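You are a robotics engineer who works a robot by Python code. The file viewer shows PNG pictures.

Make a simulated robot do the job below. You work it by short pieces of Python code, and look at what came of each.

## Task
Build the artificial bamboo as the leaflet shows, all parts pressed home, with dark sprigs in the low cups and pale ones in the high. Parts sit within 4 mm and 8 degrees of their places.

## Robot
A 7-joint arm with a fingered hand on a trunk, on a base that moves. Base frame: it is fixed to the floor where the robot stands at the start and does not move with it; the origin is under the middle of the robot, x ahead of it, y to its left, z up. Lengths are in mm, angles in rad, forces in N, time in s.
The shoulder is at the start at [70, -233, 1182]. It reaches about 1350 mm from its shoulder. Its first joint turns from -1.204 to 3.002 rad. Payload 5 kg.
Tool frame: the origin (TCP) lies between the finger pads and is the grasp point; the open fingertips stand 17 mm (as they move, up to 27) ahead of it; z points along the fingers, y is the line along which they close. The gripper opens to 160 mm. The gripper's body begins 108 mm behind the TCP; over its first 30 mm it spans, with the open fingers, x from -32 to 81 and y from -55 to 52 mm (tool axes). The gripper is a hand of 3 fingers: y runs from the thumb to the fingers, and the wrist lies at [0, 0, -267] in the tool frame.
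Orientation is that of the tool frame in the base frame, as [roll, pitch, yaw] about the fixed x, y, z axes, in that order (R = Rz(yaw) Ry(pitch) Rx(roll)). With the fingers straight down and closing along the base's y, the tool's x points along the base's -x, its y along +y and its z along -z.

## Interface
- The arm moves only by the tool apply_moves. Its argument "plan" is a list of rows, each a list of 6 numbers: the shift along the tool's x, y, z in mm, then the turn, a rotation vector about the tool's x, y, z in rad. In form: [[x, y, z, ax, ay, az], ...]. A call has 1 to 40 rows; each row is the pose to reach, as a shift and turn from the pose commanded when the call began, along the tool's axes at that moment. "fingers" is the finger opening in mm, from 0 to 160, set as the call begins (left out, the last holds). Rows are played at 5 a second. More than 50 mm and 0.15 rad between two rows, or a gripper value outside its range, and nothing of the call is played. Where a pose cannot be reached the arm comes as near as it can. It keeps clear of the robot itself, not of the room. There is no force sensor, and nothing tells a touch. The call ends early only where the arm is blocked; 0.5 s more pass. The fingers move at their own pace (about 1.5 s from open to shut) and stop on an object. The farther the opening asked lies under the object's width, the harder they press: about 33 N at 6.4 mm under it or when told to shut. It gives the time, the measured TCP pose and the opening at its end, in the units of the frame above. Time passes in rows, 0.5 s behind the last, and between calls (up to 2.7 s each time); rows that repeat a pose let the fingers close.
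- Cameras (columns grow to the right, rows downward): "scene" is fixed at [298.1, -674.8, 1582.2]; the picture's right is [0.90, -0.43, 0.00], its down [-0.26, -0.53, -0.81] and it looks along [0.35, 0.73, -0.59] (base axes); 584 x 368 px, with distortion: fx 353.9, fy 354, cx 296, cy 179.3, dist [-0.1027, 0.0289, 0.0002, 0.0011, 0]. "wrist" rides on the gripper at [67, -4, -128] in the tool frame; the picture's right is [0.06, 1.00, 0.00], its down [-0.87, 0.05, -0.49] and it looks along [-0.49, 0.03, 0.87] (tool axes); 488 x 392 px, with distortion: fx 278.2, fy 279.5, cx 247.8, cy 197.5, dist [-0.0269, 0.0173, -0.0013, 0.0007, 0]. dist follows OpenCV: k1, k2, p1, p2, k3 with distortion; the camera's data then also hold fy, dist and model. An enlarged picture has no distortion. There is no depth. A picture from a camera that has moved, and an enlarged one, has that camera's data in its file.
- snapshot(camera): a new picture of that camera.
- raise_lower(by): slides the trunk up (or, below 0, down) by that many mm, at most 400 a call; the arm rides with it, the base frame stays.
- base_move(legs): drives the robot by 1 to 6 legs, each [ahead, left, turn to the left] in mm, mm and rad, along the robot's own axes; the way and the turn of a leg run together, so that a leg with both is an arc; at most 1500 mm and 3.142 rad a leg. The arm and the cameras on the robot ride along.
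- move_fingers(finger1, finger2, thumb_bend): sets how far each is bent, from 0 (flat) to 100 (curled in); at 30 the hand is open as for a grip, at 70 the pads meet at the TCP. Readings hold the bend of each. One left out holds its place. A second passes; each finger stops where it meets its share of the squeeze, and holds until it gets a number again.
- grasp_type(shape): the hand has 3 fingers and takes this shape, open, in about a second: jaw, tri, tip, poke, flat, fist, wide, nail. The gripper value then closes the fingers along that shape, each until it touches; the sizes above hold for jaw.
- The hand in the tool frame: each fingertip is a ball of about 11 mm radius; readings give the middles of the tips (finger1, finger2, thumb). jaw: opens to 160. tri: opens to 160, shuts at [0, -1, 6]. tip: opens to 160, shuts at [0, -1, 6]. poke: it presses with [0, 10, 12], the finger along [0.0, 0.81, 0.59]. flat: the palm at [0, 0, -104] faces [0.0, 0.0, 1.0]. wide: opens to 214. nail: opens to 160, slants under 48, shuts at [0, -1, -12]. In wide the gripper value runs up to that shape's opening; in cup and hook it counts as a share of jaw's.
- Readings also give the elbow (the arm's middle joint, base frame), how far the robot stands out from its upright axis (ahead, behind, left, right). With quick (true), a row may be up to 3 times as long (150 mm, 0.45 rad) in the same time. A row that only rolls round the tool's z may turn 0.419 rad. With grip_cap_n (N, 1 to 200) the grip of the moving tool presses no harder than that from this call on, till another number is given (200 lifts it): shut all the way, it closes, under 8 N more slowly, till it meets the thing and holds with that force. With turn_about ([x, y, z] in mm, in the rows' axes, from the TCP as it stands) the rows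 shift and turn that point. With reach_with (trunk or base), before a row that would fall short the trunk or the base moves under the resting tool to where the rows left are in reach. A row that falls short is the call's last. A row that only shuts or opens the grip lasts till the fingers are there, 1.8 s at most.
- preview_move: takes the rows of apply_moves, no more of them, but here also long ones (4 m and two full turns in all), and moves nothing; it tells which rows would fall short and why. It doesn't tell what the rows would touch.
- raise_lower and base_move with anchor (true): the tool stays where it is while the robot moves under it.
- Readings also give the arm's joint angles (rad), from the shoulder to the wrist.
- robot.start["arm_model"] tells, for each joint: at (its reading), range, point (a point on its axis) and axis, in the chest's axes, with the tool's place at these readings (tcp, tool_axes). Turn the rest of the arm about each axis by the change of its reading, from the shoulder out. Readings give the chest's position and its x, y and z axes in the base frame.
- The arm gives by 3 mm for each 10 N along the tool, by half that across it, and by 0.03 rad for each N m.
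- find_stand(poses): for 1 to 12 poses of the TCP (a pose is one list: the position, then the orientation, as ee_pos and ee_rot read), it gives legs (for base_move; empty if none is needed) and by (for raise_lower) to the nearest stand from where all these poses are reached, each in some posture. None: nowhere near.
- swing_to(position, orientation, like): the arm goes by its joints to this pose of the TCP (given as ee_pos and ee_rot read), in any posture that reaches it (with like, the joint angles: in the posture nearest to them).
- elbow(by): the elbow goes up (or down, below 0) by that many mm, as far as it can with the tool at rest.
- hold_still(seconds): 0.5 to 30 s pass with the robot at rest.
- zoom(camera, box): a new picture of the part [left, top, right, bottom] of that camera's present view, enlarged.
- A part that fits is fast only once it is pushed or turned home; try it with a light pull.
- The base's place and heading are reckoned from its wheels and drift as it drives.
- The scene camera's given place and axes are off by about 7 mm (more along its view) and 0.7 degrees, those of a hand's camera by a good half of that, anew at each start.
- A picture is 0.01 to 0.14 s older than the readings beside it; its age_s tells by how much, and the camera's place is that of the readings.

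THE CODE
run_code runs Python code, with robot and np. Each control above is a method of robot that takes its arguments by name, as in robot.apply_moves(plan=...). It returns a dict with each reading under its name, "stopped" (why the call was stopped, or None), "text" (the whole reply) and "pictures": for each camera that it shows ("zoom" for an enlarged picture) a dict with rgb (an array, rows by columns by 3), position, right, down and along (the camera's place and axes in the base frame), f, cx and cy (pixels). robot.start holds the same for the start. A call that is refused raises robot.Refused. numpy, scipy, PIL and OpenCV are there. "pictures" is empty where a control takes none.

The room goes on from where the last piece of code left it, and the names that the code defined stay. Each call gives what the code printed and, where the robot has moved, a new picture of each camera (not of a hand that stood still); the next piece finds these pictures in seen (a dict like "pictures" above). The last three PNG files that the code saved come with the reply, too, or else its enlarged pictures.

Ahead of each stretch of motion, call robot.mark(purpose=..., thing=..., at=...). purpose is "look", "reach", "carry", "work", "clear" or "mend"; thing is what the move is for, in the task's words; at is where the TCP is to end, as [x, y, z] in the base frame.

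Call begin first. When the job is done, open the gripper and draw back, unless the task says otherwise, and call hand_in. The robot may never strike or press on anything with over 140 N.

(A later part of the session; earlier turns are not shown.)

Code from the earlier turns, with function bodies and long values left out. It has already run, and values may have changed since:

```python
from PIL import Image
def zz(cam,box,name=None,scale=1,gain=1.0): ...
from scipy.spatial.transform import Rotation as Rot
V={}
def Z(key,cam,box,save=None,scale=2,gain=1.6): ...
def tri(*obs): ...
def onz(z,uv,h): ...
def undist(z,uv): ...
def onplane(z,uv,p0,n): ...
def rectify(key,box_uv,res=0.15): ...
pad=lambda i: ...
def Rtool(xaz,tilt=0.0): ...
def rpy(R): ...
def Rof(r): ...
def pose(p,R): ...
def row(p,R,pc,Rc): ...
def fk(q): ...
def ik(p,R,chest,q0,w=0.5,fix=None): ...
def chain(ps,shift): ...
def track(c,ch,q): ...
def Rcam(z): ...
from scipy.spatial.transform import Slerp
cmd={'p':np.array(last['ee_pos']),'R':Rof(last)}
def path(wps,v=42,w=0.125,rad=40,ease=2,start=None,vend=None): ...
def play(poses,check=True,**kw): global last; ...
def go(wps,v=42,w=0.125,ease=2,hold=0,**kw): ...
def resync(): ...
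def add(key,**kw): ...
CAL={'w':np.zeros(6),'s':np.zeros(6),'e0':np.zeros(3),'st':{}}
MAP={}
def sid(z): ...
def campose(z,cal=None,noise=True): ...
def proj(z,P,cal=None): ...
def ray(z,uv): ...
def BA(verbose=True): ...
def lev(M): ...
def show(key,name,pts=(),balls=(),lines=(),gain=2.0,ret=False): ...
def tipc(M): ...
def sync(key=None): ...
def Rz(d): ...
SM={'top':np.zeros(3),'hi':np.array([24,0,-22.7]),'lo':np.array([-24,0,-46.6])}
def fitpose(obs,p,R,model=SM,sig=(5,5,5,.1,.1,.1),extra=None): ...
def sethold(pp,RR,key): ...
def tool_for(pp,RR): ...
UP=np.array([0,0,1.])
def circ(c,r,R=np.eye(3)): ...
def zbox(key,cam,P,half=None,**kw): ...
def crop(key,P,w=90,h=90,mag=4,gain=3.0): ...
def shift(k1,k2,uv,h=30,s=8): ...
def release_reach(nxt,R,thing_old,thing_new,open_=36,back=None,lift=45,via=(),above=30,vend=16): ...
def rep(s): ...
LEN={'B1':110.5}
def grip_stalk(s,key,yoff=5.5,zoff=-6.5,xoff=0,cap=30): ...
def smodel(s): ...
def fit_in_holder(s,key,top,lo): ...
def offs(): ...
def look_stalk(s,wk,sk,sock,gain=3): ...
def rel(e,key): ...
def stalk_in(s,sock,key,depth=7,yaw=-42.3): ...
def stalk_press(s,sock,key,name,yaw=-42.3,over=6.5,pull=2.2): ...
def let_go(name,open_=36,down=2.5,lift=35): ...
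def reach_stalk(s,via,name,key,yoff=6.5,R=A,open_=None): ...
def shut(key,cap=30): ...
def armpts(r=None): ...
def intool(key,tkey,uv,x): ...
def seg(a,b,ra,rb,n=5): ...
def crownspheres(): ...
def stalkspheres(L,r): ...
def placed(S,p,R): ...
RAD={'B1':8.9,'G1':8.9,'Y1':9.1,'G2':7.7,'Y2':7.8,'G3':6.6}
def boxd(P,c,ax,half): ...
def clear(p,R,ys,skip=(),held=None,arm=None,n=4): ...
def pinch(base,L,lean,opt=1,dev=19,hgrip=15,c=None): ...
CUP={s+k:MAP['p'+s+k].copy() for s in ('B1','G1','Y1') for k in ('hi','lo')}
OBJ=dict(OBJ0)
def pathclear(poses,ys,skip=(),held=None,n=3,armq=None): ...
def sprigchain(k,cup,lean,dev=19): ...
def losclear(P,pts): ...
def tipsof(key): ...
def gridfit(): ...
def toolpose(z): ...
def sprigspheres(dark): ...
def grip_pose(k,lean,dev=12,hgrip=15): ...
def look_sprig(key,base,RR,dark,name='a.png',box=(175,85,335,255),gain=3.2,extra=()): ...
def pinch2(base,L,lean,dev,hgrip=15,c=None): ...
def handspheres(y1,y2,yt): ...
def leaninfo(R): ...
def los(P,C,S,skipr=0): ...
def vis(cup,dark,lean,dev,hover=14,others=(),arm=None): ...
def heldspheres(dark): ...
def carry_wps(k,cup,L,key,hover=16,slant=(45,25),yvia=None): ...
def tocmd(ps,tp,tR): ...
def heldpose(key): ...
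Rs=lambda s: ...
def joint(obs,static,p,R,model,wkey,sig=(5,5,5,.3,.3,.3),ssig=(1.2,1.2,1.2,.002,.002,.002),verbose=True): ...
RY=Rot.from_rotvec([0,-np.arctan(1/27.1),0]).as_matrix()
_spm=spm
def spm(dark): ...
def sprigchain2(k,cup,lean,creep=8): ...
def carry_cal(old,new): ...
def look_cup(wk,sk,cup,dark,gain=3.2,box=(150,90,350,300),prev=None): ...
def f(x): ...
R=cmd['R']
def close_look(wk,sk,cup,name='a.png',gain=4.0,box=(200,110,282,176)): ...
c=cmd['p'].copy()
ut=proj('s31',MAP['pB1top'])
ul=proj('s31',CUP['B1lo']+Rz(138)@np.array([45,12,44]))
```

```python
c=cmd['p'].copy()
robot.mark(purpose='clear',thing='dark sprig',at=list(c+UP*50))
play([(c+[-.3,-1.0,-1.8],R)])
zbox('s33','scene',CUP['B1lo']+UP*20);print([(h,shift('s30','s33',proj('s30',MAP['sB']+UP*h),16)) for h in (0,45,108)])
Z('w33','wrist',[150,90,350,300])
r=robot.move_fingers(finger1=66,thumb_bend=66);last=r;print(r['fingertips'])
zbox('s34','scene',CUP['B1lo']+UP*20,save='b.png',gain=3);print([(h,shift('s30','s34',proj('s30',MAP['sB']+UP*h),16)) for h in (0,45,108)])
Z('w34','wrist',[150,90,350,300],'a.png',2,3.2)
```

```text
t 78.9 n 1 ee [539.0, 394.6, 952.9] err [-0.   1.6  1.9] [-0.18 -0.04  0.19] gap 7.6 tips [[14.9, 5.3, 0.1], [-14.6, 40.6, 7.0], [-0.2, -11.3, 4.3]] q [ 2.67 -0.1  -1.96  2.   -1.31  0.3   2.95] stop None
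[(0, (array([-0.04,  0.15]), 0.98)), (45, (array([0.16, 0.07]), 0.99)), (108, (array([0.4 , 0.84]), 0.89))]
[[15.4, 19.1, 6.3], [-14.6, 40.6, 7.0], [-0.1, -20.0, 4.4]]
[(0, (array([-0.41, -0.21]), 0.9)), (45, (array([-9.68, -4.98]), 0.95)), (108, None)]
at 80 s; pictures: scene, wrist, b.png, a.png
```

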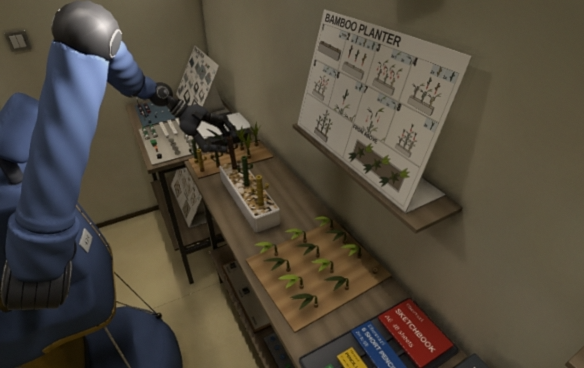

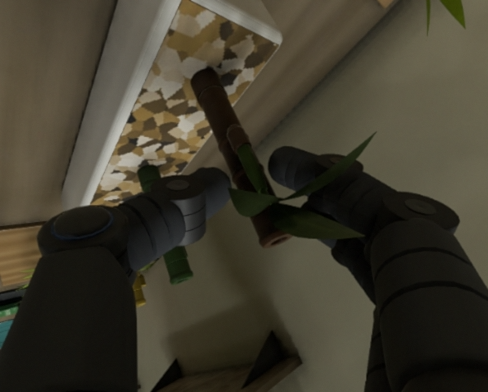

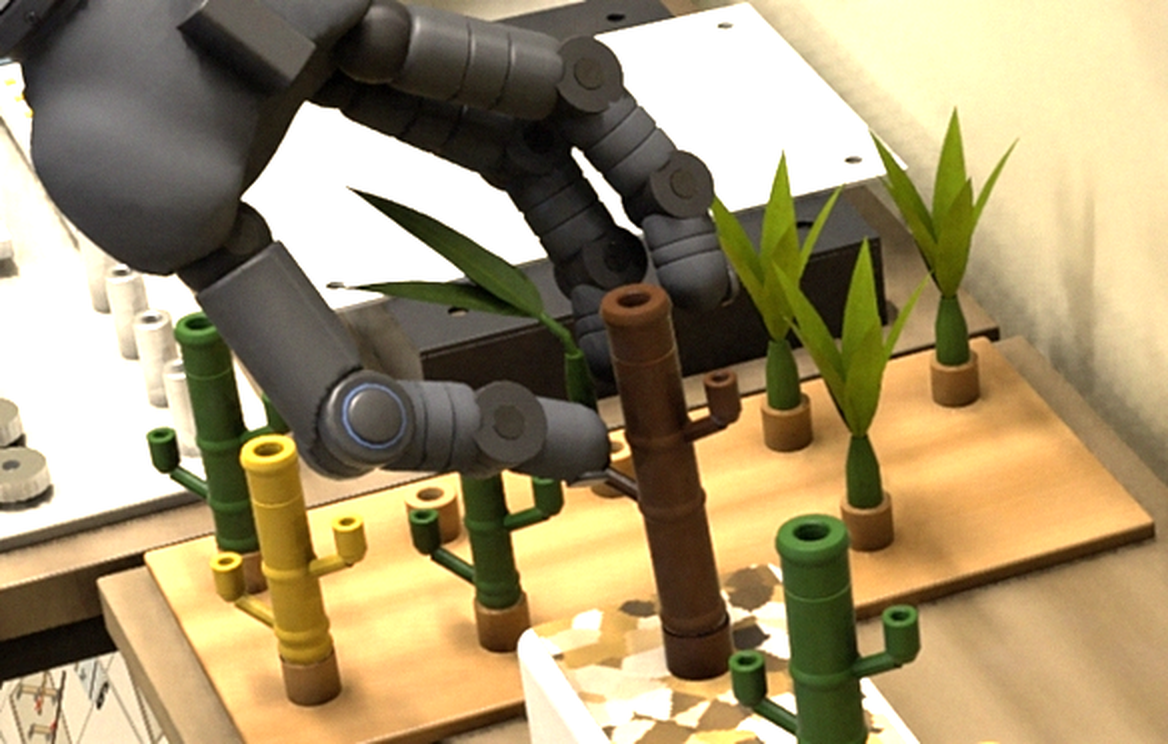

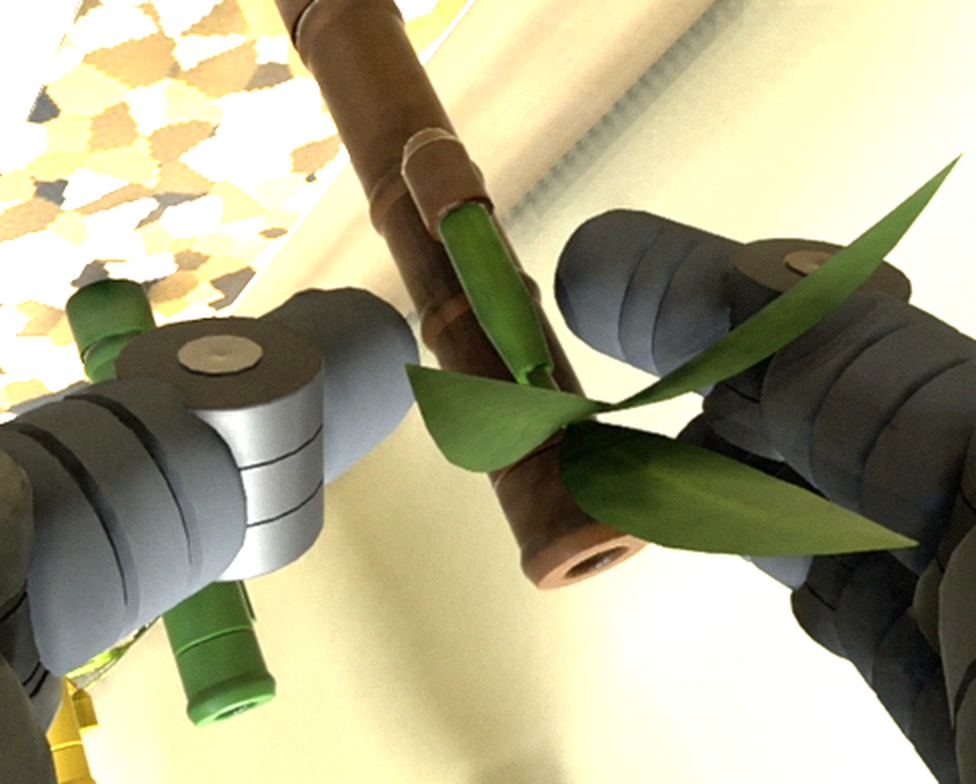

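```python
CAL['st'][sid(V['w34'])]=CAL['st'][sid(V['w29'])].copy();S=sid(V['w34'])
print(proj('w34',MAP['pG1top']),proj('w34',MAP['sG']))
m=dict(SM,base=np.array([0,0,-110.4]))
pp,RR=fitpose([('s34','top',(633,298)),('s34','hi',(720,378)),('w34','top',(593,564),6),('w34','lo',(466,219),6)],MAP['pB1top'],Rz(-40),m,extra=lambda p,R:(p+R@m['base']-MAP['sB']-UP*.3)/.5)
print(pp-MAP['pB1top']);stalkR=RR;stalkp=pp
def spm(dark):
    m={k:RY@v for k,v in _spm(dark).items()};m['peg']=np.array([0,0,-7.6])
    for k in 'lrm': m[k]=m[k]-[1.2,0,.3]
    return m
sp,sR=fitpose([('w34','r',(406,364),5),('w34','l',(962,154),5),('w34','m',(919,545),6),('w34','t',(536,374),5),('s34','t',(574,354)),('s34','m',(348,186),3),('s34','r',(340,286),3)],pp+RR@SM['lo'],Rz(132),spm(1),extra=lambda p,R:(p-stalkp-stalkR@SM['lo'])/.7)
print('sprig in stalk frame',stalkR.T@(sp-stalkp),np.degrees(Rot.from_matrix(Rz(180).T@stalkR.T@sR).as_rotvec()))
Image.fromarray(np.hstack([crop(k,MAP['sB']+UP*5,w=70,h=70,mag=7,gain=5) for k in ('s30','s34')])).save('a.png')
Z('w34b','wrist',[200,110,282,176],'b.png',2,4.5)
```

```text
[240.06 722.69] [132.06 356.1 ]
fit [553.24 389.86 979.08] tilt [-3.    3.12] yaw -43.8 sd [0.35 0.58 0.33] [0.41 0.33 1.33] res [-0.2  1.9 -0.3 -0.7  2.3  1.6  0.7  1.5 -0.1 -0.  -1.1]
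[-5.35  6.83 -0.8 ]
fit [538.65 403.49 929.58] tilt [-2.72  3.76] yaw 133.0 sd [0.36 0.43 0.35] [0.4  0.43 0.45] res [ 0.3  0.7  0.6 -0.   0.9  0.3  1.7  1.8 -0.3  1.3 -1.6  1.5 -0.2  2.5  0.3 -0.6 -1.8]
sprig in stalk frame [-23.65  -0.14 -47.86] [ 0.65  0.25 -3.13]
at 80 s; pictures: a.png, b.png
```

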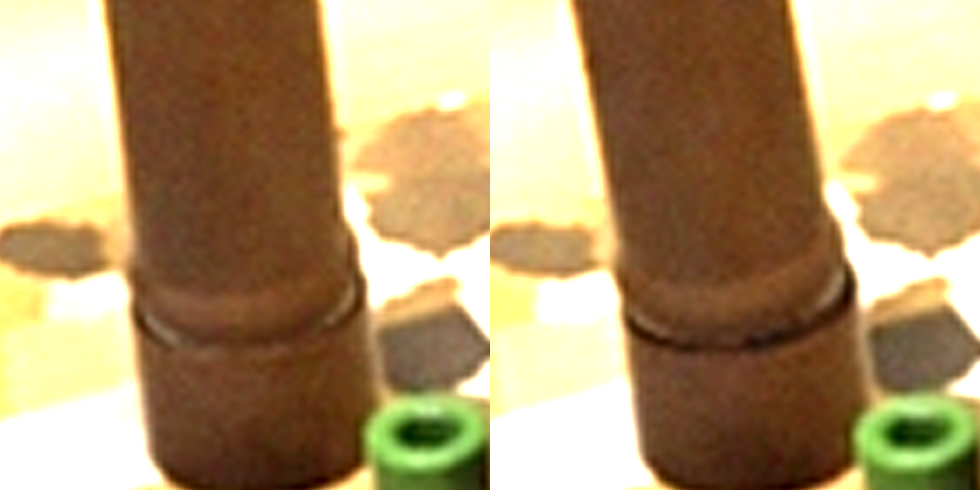

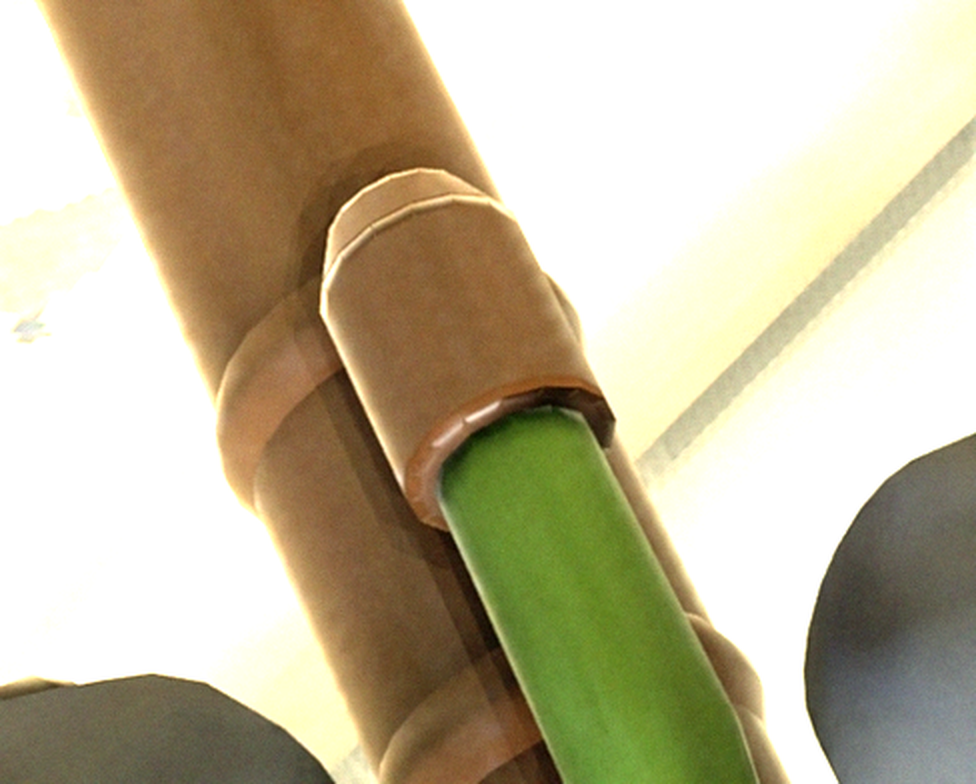

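```python
OBJ['B1']=placed(stalkspheres(LEN['B1']+14,RAD['B1']),stalkp,stalkR);OBJ['d6']=placed(sprigspheres(1)[3:],sp,sR)
tp,tR=toolpose('w34');print(tp-cmd['p'])
tilt=stalkR@Rz(43.8)
for az in (137.5,125,112):
    Rg=tilt@Rtool(az);g=stalkp-Rg@np.array([0,6,-5.0])
    print(az,clear(g,Rg,(29,29,-30),n=3),[c for c in clear(g,Rg,(13,13,-12),n=8) if c[2]=='d6'])
Rg=tilt@Rtool(125);g=stalkp-Rg@np.array([0,6,-5.0])
sl=Slerp([0,1],Rot.from_matrix([tR,Rg]))
w=[(tp+[-1,1,30],tR,15),(tp+[0,-2,62],sl(.25).as_matrix()),(g+UP*42,Rg),(g,Rg,14)]
ps=path(w,start=(tp,tR),ease=1.5)
print(len(ps),pathclear(path(w,start=(tp,tR),v=8,w=.03,ease=4),(29,29,-30),n=5),pathclear(ps[:3],(19,40,-20),n=3))
print(robot.preview_move(plan=[row(p,R,cmd['p'],cmd['R']) for p,R in tocmd(ps,tp,tR)])['text'].split('\n')[0])
```

```text
[ 1.65 -0.56 -0.97]
137.5 [(7.6, 'f2', 'B1'), (7.6, 'f1', 'B1'), (13.0, 'f1', 'd6')] [(1.2, 'f1', 'd6'), (19.4, 'th', 'd6'), (28.3, 'f2', 'd6'), (88.0, 'cam', 'd6')]
125 [(7.6, 'f2', 'B1'), (7.6, 'f1', 'B1'), (15.7, 'th', 'B1')] [(4.2, 'f1', 'd6'), (16.3, 'th', 'd6'), (29.0, 'f2', 'd6'), (86.7, 'cam', 'd6')]
112 [(6.2, 'f2', 'B1'), (7.6, 'f1', 'B1'), (15.7, 'th', 'B1')] [(7.6, 'f1', 'd6'), (12.7, 'th', 'd6'), (29.3, 'f2', 'd6'), (88.2, 'cam', 'd6')]
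13 [(-3.1, 'f2', 'B1'), (7.3, 'f1', 'B1'), (13.4, 'f1', 'd6'), (15.5, 'th', 'B1'), (19.6, 'th', 'd6')] [(4.3, 'f1', 'd6'), (4.4, 'f1', 'B1'), (6.5, 'th', 'B1')]
every row is in reach
at 80 s; pictures: scene, wrist
```

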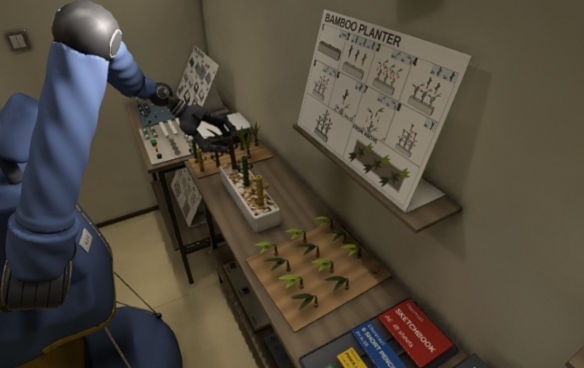

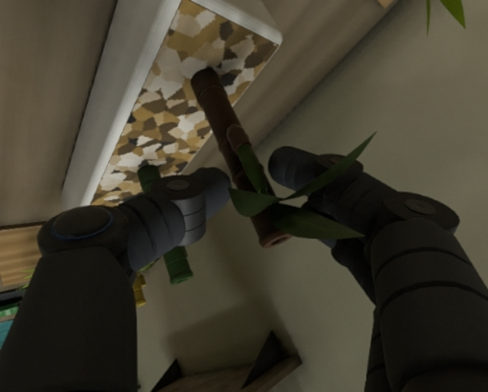

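```python
print(pathclear(path(w,start=(tp,tR),v=8,w=.03,ease=4),(39,39,-40),n=4))
robot.mark(purpose='mend',thing='brown stalk',at=list(g))
ps=tocmd(ps,tp,tR)
# the reading's bias shrinks again with the hand upright
ps=[(p+np.array([1.6,-1.2,-2.0])*min(1,i/8),R) for i,(p,R) in enumerate(ps)]
play([(cmd['p'],cmd['R'])]+ps,fingers=56,grip_cap_n=24)
Z('w35','wrist',[175,60,345,260]);zbox('s35','scene',CUP['B1lo']+UP*20)
tp,tR=toolpose('w35');print(tR.T@(stalkp-tp),proj('w35',stalkp),shift('s34','s35',proj('s30',MAP['sB']+UP*45),16))
show('w35','a.png',pts=[stalkp,stalkp+stalkR@SM['hi']]+[sp+sR@spm(1)[n] for n in 'tb'],gain=3);show('s35','b.png',pts=[stalkp],gain=3)
```

```text
[(5.9, 'f2', 'B1'), (16.1, 'f1', 'B1'), (16.2, 'f1', 'd6'), (24.5, 'th', 'B1')]
t 83.7 n 14 ee [548.3, 386.9, 973.9] err [-0.2  1.4  0.9] [ 0.16 -0.49 -0.09] gap 55.8 tips [[14.9, 39.5, 6.1], [-15.2, 37.5, 7.3], [-0.1, -39.9, 5.3]] q [ 2.55  0.09 -2.    1.72 -1.17  0.84  2.54] stop None
[ 0.08  5.63 -4.4 ] [484.67 544.39] (array([ 0.12, -0.08]), 1.0)
at 84 s; pictures: scene, wrist, a.png, b.png
```

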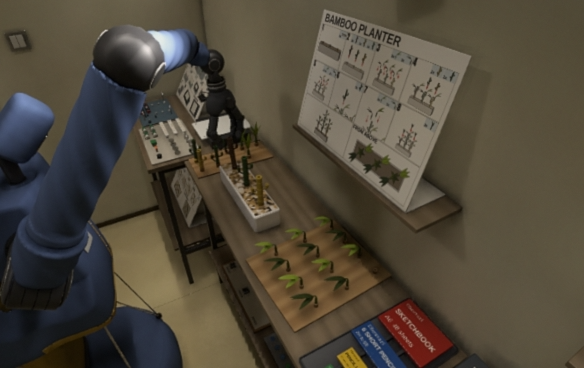

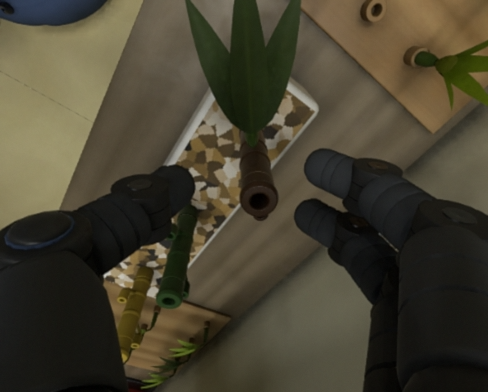

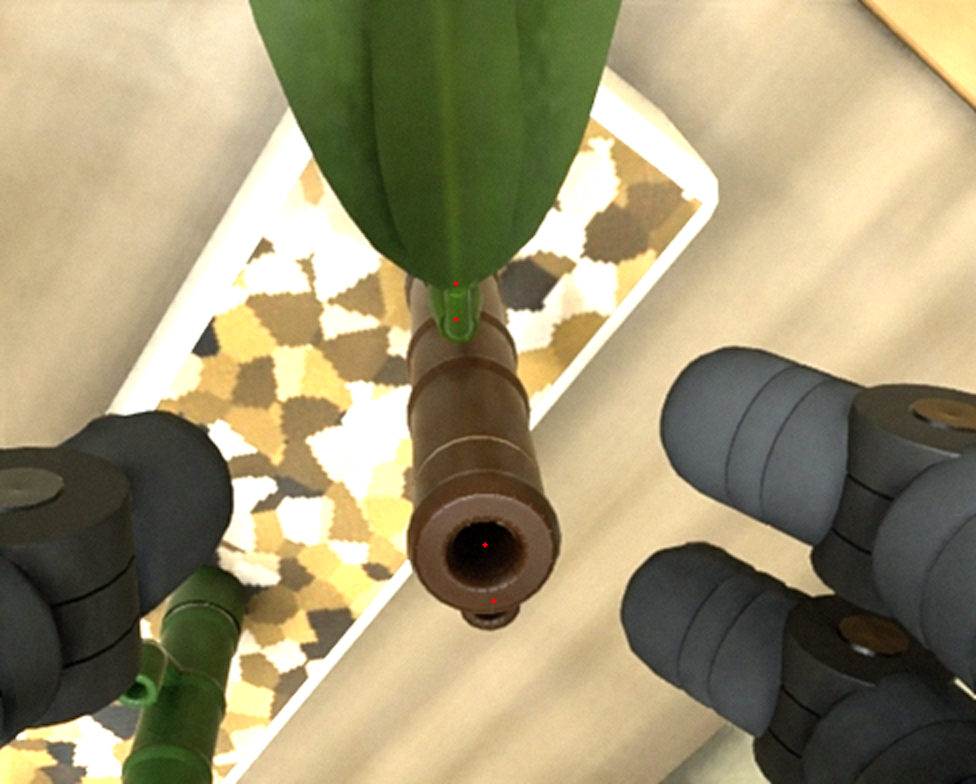

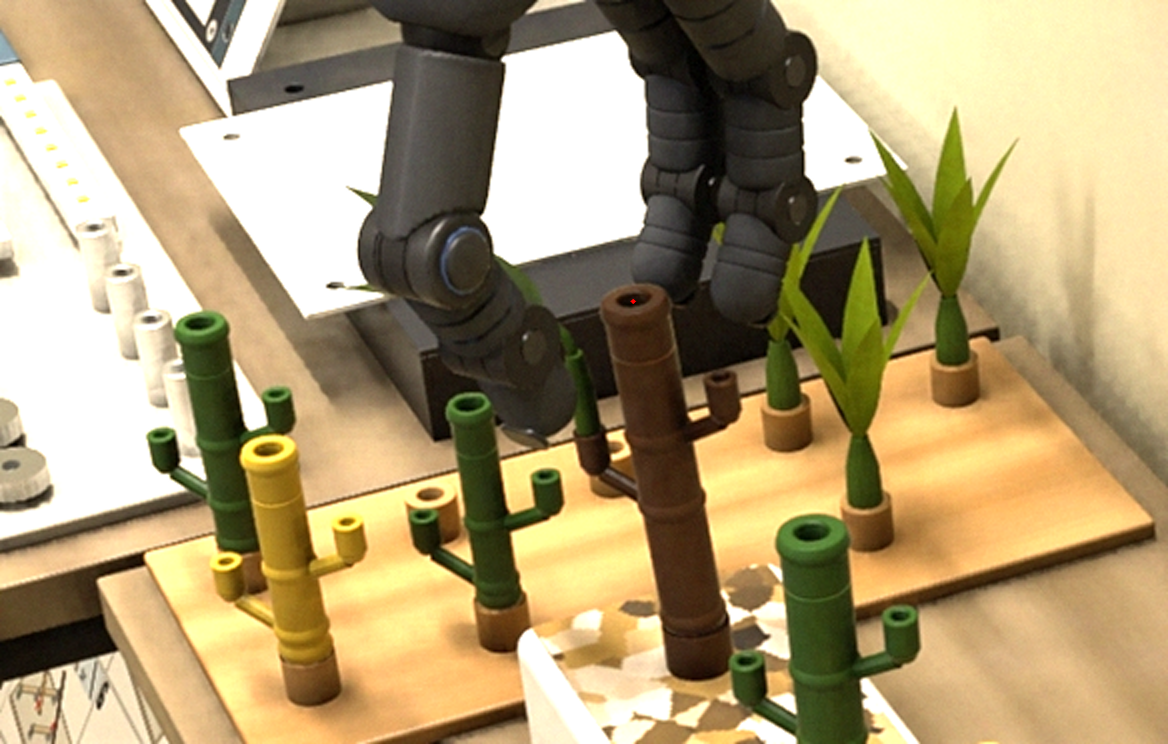

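```python
play([(cmd['p'],cmd['R'])],fingers=0)
Z('w36','wrist',[130,0,380,260],'a.png',2,3);zbox('s36','scene',CUP['B1lo']+UP*20,save='b.png',gain=3)
for k in ('w36','s36'): print(k,{n:proj(k,sp+sR@v).round().tolist() for n,v in spm(1).items()},proj(k,stalkp).round(),proj(k,stalkp+stalkR@SM['hi']).round())
```

```text
t 85.8 n 1 ee [548.4, 387.0, 974.0] err [-0.1  1.5  1. ] [ 0.16 -0.49 -0.09] gap 8.3 tips [[15.4, 11.3, 7.0], [-15.4, 14.2, 5.9], [0.9, -19.0, 4.4]] q [ 2.55  0.09 -2.    1.71 -1.17  0.84  2.54] stop None
w36 {'h': [472.0, 384.0], 't': [478.0, 426.0], 'b': [478.0, 399.0], 'l': [620.0, -49.0], 'r': [276.0, -16.0], 'm': [446.0, -159.0], 'peg': [470.0, 374.0]} [500. 600.] [507. 643.]
s36 {'h': [590.0, 436.0], 't': [574.0, 356.0], 'b': [544.0, 322.0], 'l': [414.0, 234.0], 'r': [339.0, 293.0], 'm': [343.0, 191.0], 'peg': [594.0, 459.0]} [633. 301.] [719. 377.]
at 86 s; pictures: scene, wrist, a.png, b.png
```

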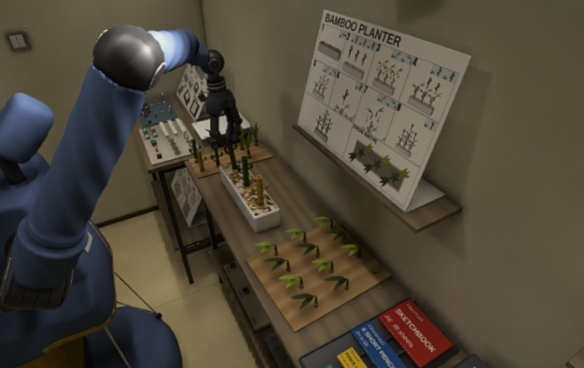

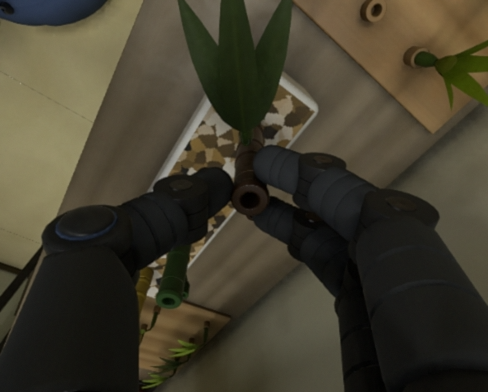

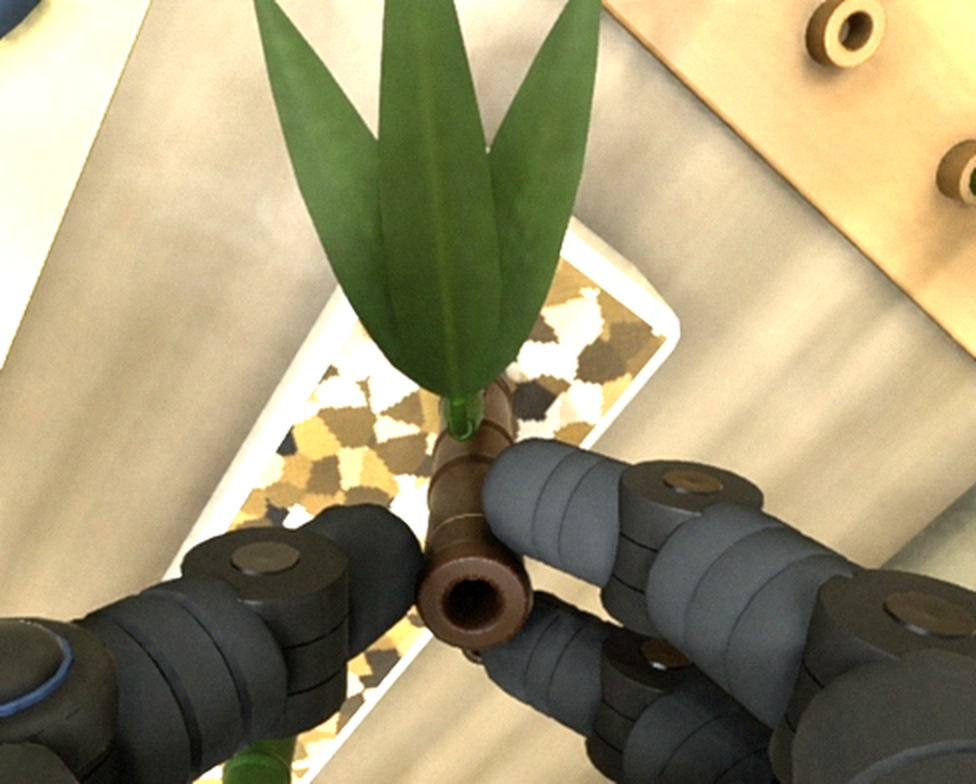

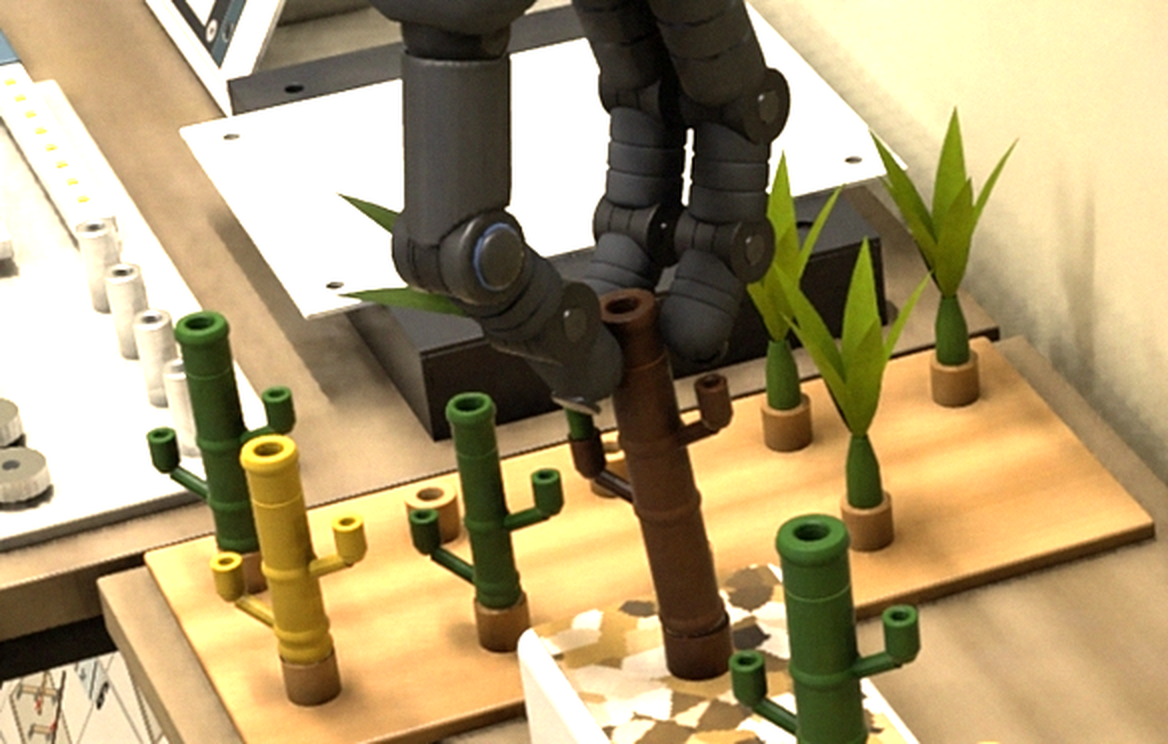

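```python
relS=(stalkR.T@(sp-stalkp),stalkR.T@sR)
def plantmodel():
    m=dict(SM,base=np.array([0,0,-110.4]))
    for n,v in spm(1).items(): m['s'+n]=SM['lo']+relS[1]@v
    return m
m=plantmodel()
ex=lambda p,R:(p+R@m['base']-MAP['sB']-UP*.3)/.5
pp,RR=fitpose([('w36','top',(473,600),3),('w36','sb',(458,400),4),('w36','sr',(255,-12),6),('s36','top',(623,304),2),('s36','hi',(710,382)),('s36','sm',(340,193),3),('s36','sr',(341,295),3)],stalkp,stalkR,m,extra=ex)
sethold(pp,RR,'w36')
a=rel(tool_for(MAP['sB']+UP*110.6,Rz(-41)),'w36')
go([(a[0],a[1],4)],ease=1,w=.04)
Z('w37','wrist',[130,0,380,260]);zbox('s37','scene',CUP['B1lo']+UP*20)
pp,RR=heldpose('w37')
for k in ('w37','s37'):
    print(k,{n:proj(k,pp+RR@v).round().tolist() for n,v in m.items() if n in('top','hi','sb','sr','sl','sm')})
    show(k,'a.png' if k[0]=='w' else 'b.png',pts=[pp+RR@m[n] for n in ('top','hi','sb','sr','sl','sm')],gain=3)
print([(h,shift('s30','s37',proj('s30',MAP['sB']+UP*h),16)) for h in (0,45,70)])
```

```text
fit [549.88 386.78 979.47] tilt [-4.87  1.67] yaw -45.6 sd [0.28 0.35 0.28] [0.31 0.3  0.4 ] res [ 0.3  1.   0.3  0.4  0.3 -2.2  0.8  1.4  1.5  0.3 -1.4 -0.9 -2.8 -0.3  0.4 -0.6 -0.1]
t 87.4 n 5 ee [556.7, 383.4, 974.3] err [-0.6  0.8  0.8] [ 0.09 -0.45 -0.13] gap 6.0 tips [[15.0, 8.8, 5.3], [-14.7, 12.6, 5.9], [-0.5, -16.3, 3.3]] q [ 2.53  0.09 -2.03  1.66 -1.17  0.92  2.41] stop None
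w37 {'top': [474.0, 603.0], 'hi': [486.0, 646.0], 'sb': [459.0, 401.0], 'sl': [606.0, -48.0], 'sr': [257.0, -25.0], 'sm': [415.0, -167.0]}
s37 {'top': [662.0, 304.0], 'hi': [746.0, 383.0], 'sb': [565.0, 317.0], 'sl': [427.0, 220.0], 'sr': [358.0, 281.0], 'sm': [363.0, 177.0]}
[(0, (array([ 0.13, -1.45]), 0.95)), (45, (array([ 1.95, -3.04]), 0.97)), (70, (array([ 3.93, -1.39]), 0.89))]
at 87 s; pictures: scene, wrist, a.png, b.png
```

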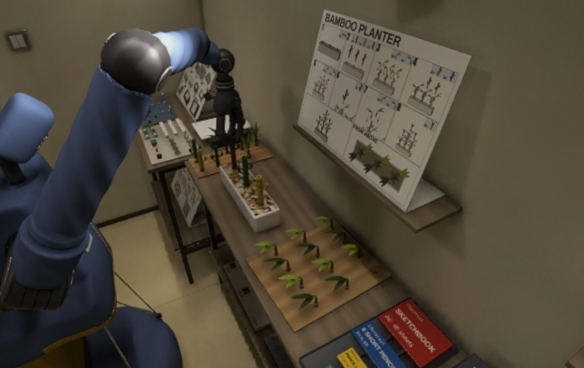

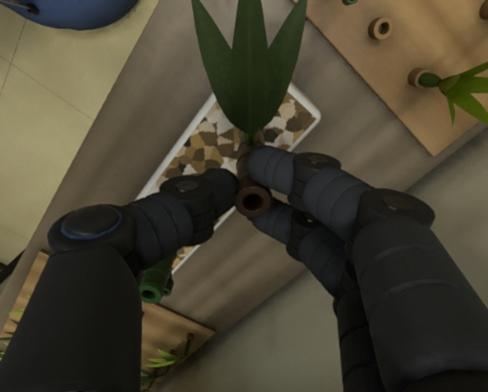

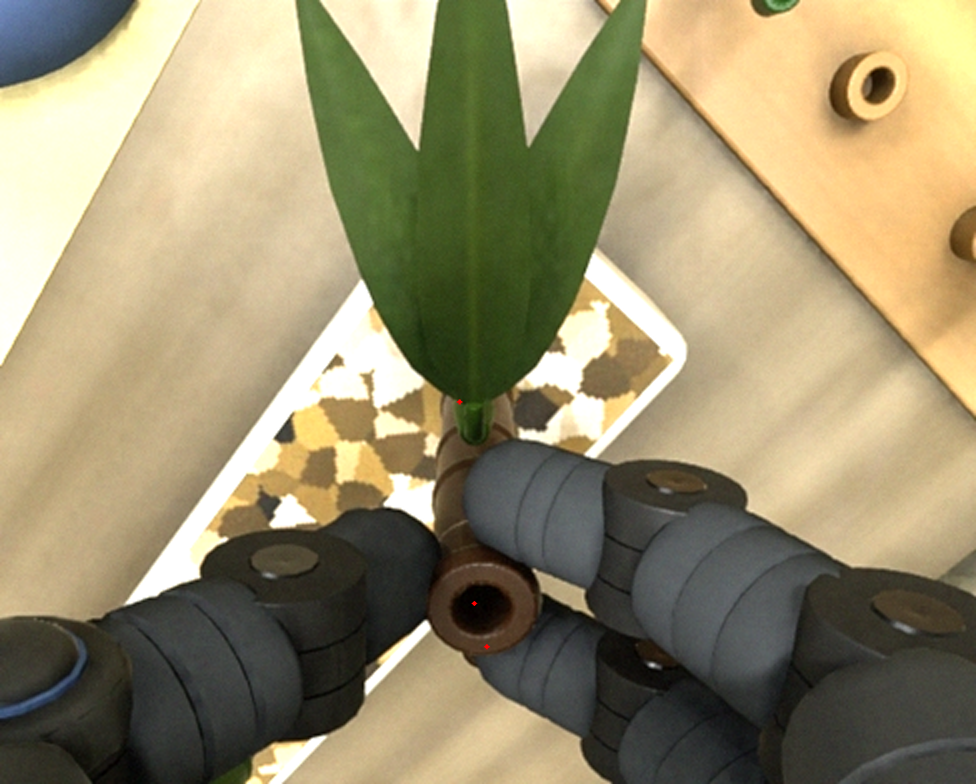

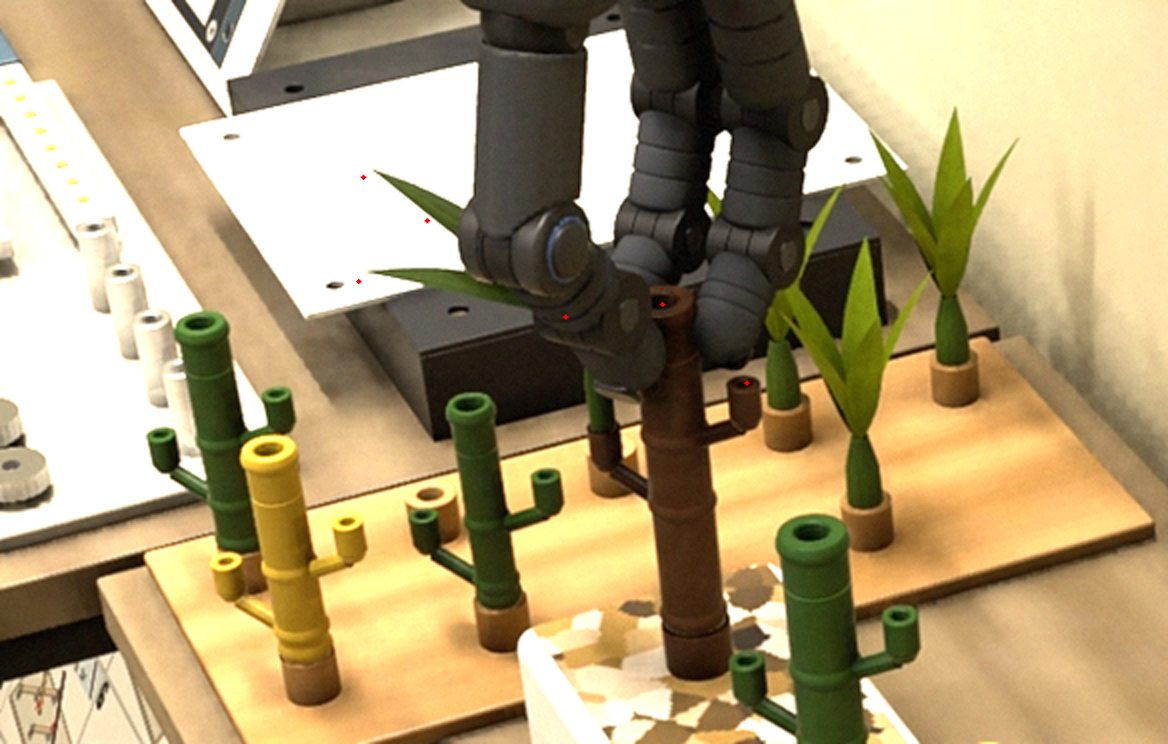

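```python
pp,RR=fitpose([('w37','top',(483,606),3),('w37','sb',(474,404),4),('w37','sr',(295,-18),6),('s37','top',(667,300),2),('s37','hi',(744,383)),('s37','sm',(373,170),3),('s37','sr',(368,271),3)],pp,RR,m,extra=ex)
sethold(pp,RR,'w37')
a=rel(tool_for(MAP['sB']+UP*110.6,Rz(-41.3)),'w37');R=a[1];c=a[0]
play([((cmd['p']+c)/2,Rot.from_matrix([cmd['R'],R]).mean().as_matrix()),(c,R),(c-UP*2,R),(c-UP*5,R),(c-UP*7,R)])
zbox('s38','scene',CUP['B1lo']+UP*20)
play([(c-UP*2.5,R),(c+UP*1.5,R)])
zbox('s39','scene',CUP['B1lo']+UP*20,save='b.png',gain=3);Z('w39','wrist',[130,0,380,260],'a.png',2,3)
print([(h,shift('s38','s39',proj('s30',MAP['sB']+UP*h),16)) for h in (0,45,70)],[(h,shift('s30','s39',proj('s30',MAP['sB']+UP*h),16)) for h in (0,45,70)])
```

```text
fit [561.61 384.5  979.54] tilt [1.2  0.47] yaw -42.8 sd [0.28 0.36 0.29] [0.31 0.29 0.42] res [-0.3 -0.1 -0.3  0.1 -0.8 -2.1 -0.6  0.8  2.3 -0.1  0.2 -1.5 -1.1 -0.6  0.4 -0.5 -0.8]
t 88.8 n 5 ee [554.4, 382.9, 971.7] err [-0.5  1.   5. ] [ 0.13 -0.48 -0.28] gap 7.1 tips [[15.2, 8.6, 5.0], [-14.7, 12.6, 5.9], [-0.2, -15.1, 3.2]] q [ 2.53  0.11 -2.02  1.69 -1.15  0.89  2.42] stop None
t 89.7 n 2 ee [555.2, 383.0, 973.0] err [ 0.3  1.1 -2.2] [ 0.05 -0.39 -0.16] gap 6.3 tips [[15.2, 8.6, 5.0], [-14.7, 12.6, 5.9], [-0.2, -15.1, 3.2]] q [ 2.54  0.1  -2.03  1.69 -1.14  0.9   2.41] stop None
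[(0, (array([ 0.13, -0.04]), 0.99)), (45, (array([ 0.58, -2.54]), 0.97)), (70, (array([1.67, 0.02]), 0.97))] [(0, (array([ 0.49, -0.57]), 0.96)), (45, (array([ 0.18, -1.48]), 0.98)), (70, (array([ 0.69, -0.68]), 0.88))]
at 90 s; pictures: scene, wrist, b.png, a.png
```

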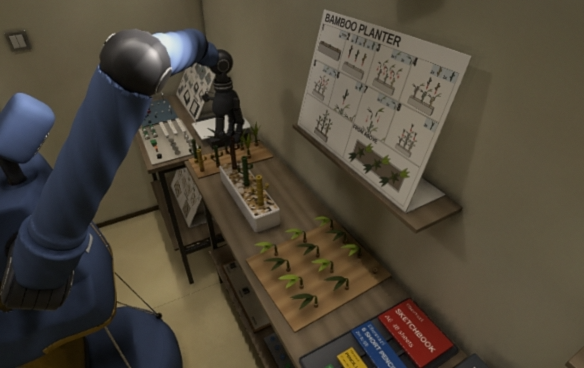

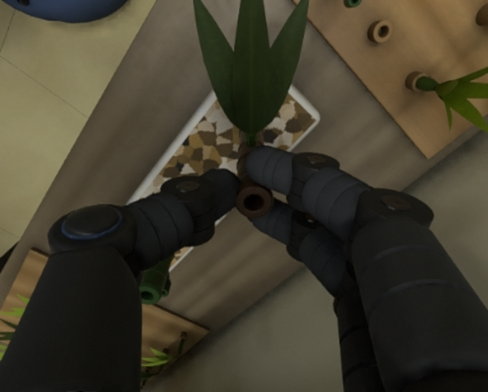

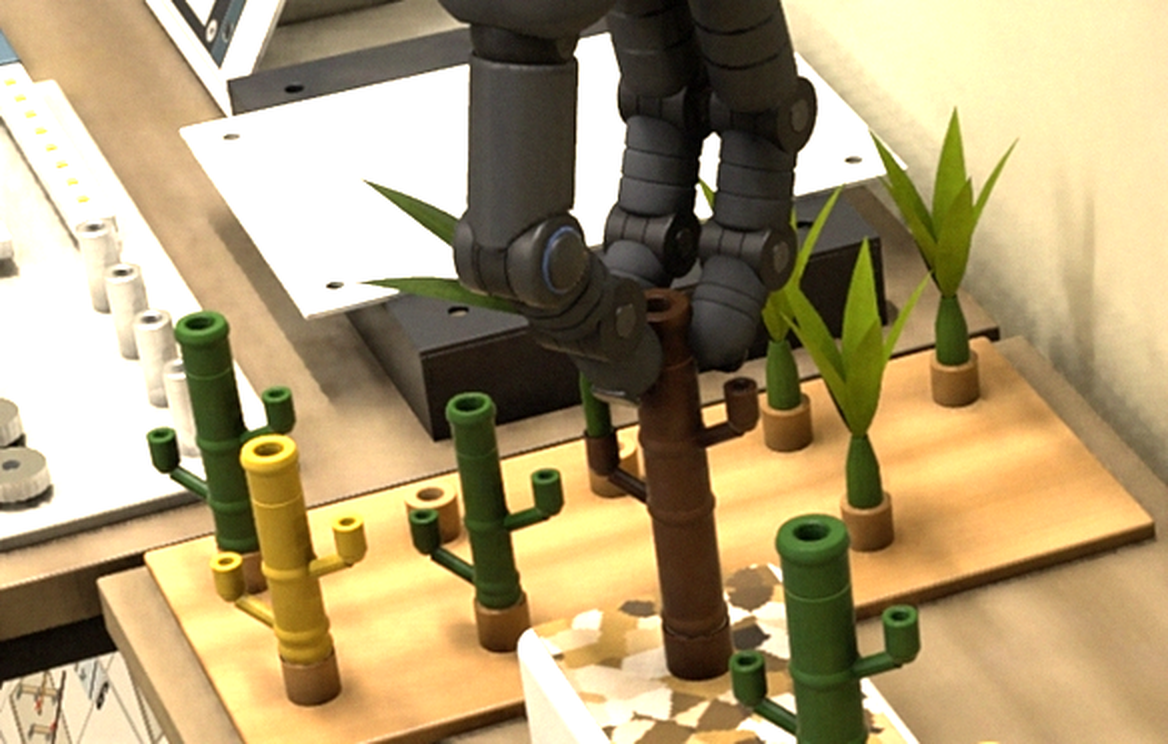

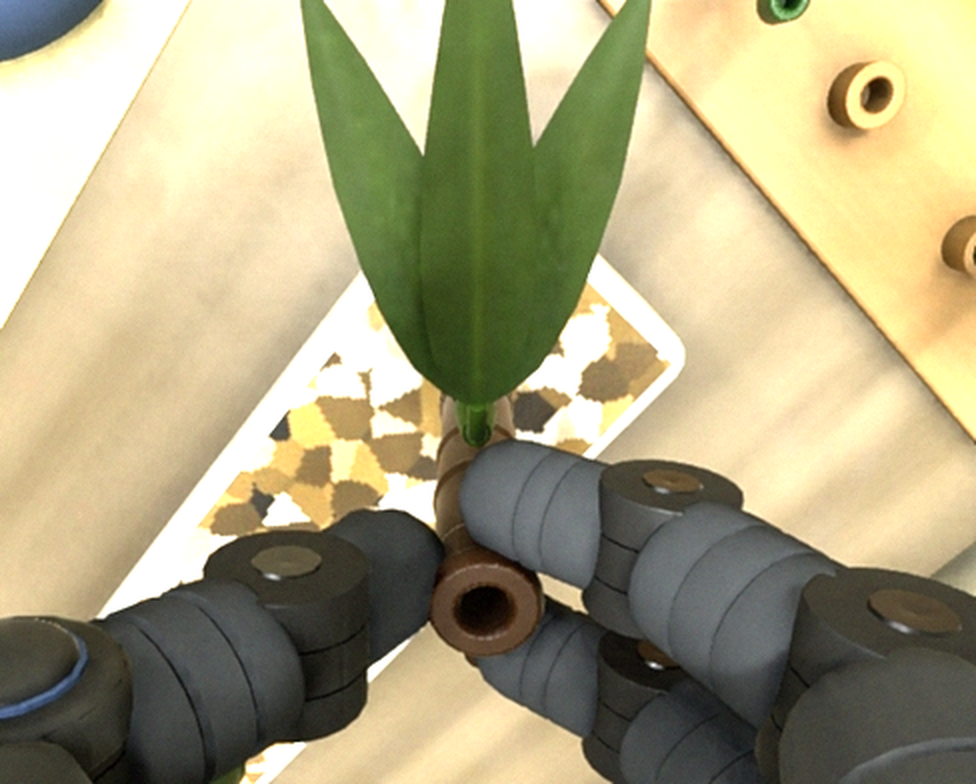

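```python
for nm,uv,h in (('hi cup',(740,398),12),('leaf r',(420,288),14),('leaf m',(410,208),14),('lo cup',(602,455),10),('ring',(682,510),20),('foot',(693,625),14)):
    print(nm,shift('s38','s39',uv,h),shift('s37','s38',uv,h,10))
Image.fromarray(np.hstack([crop(k,MAP['sB']+UP*40,w=110,h=190,mag=4,gain=4.5) for k in ('s37','s38','s39')])).save('a.png')
```

```text
hi cup (array([ 1.52, -0.28]), 0.97) (array([-4.39,  1.31]), 0.98)
leaf r (array([ 2.47, -1.28]), 0.99) None
leaf m (array([ 4.29, -0.25]), 1.0) (array([-12.14,  10.16]), 0.99)
lo cup (array([ 0.45, -1.24]), 0.97) (array([-4.37,  1.94]), 0.96)
ring (array([ 0.37, -1.37]), 0.99) (array([-1.91,  2.61]), 0.98)
foot (array([-0.28,  0.19]), 0.93) (array([-0.27,  1.3 ]), 0.75)
at 90 s; pictures: a.png
```

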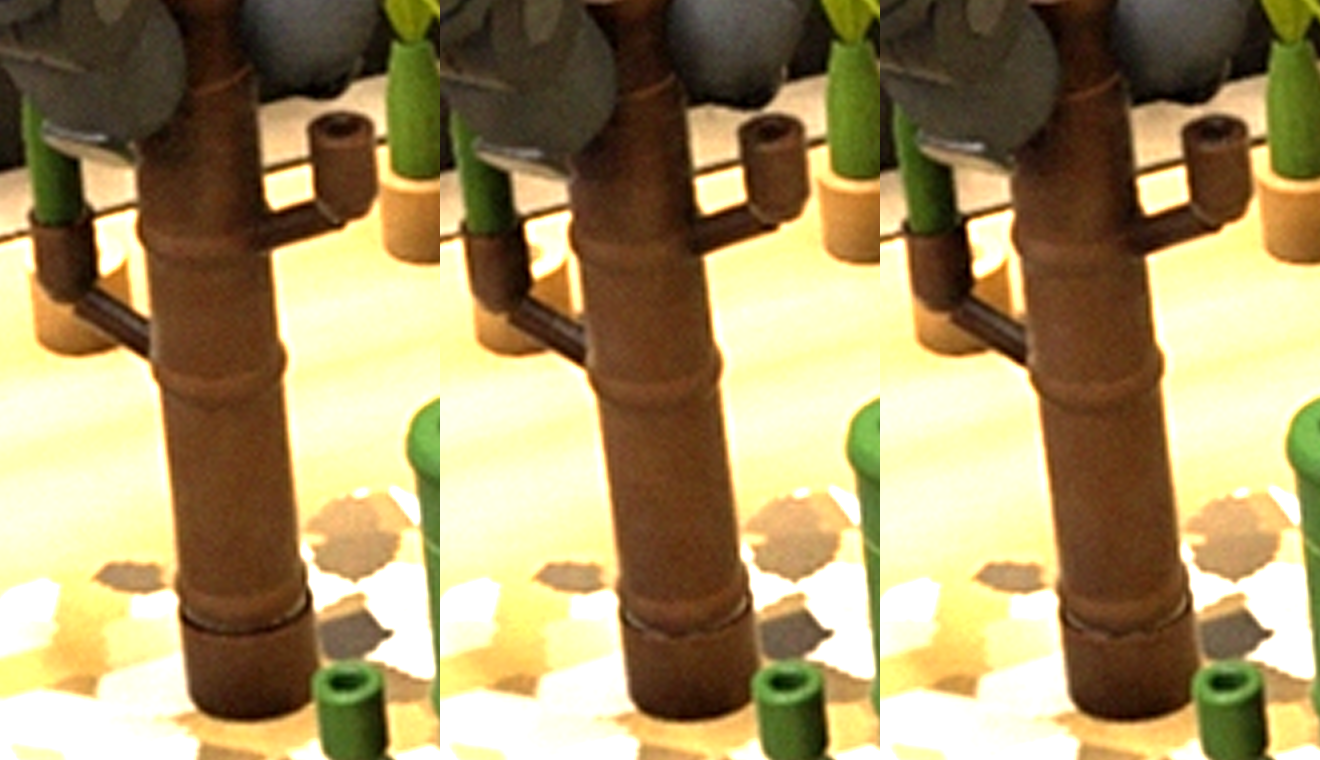

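```python
n=cmd['p']-UP*2.0;R=cmd['R']
robot.mark(purpose='clear',thing='brown stalk',at=list(n+UP*45))
play([(n,R)]*3+[(n+UP*12,R),(n+UP*45,R)],fingers=40)
zbox('s40','scene',CUP['B1lo']+UP*20,save='b.png',gain=3);Z('w40','wrist',[130,0,380,220],'a.png',2,3)
for nm,uv,h in (('hi cup',(740,398),12),('leaf r',(420,288),14),('leaf m',(410,208),14),('ring',(682,510),20)): print(nm,shift('s39','s40',uv,h),shift('s30','s40',uv,h))
```

```text
t 91.1 n 5 ee [555.1, 383.7, 1019.3] err [0.2 1.8 1.1] [ 0.1  -0.27 -0.34] gap 43.0 tips [[15.0, 30.7, 5.7], [-15.1, 31.6, 5.8], [0.4, -31.1, 3.8]] q [ 2.58  0.09 -2.04  1.62 -1.19  0.98  2.34] stop None
hi cup (array([0.4 , 0.22]), 0.97) (array([-1.24,  0.29]), 0.98)
leaf r (array([ 0.62, -0.19]), 1.0) (array([-7.21,  3.99]), 0.96)
leaf m (array([ 0.7 , -0.41]), 1.0) (array([6.42, 3.71]), 0.99)
ring (array([ 0.16, -0.2 ]), 1.0) (array([ 0.16, -1.83]), 1.0)
at 91 s; pictures: scene, wrist, b.png, a.png
```

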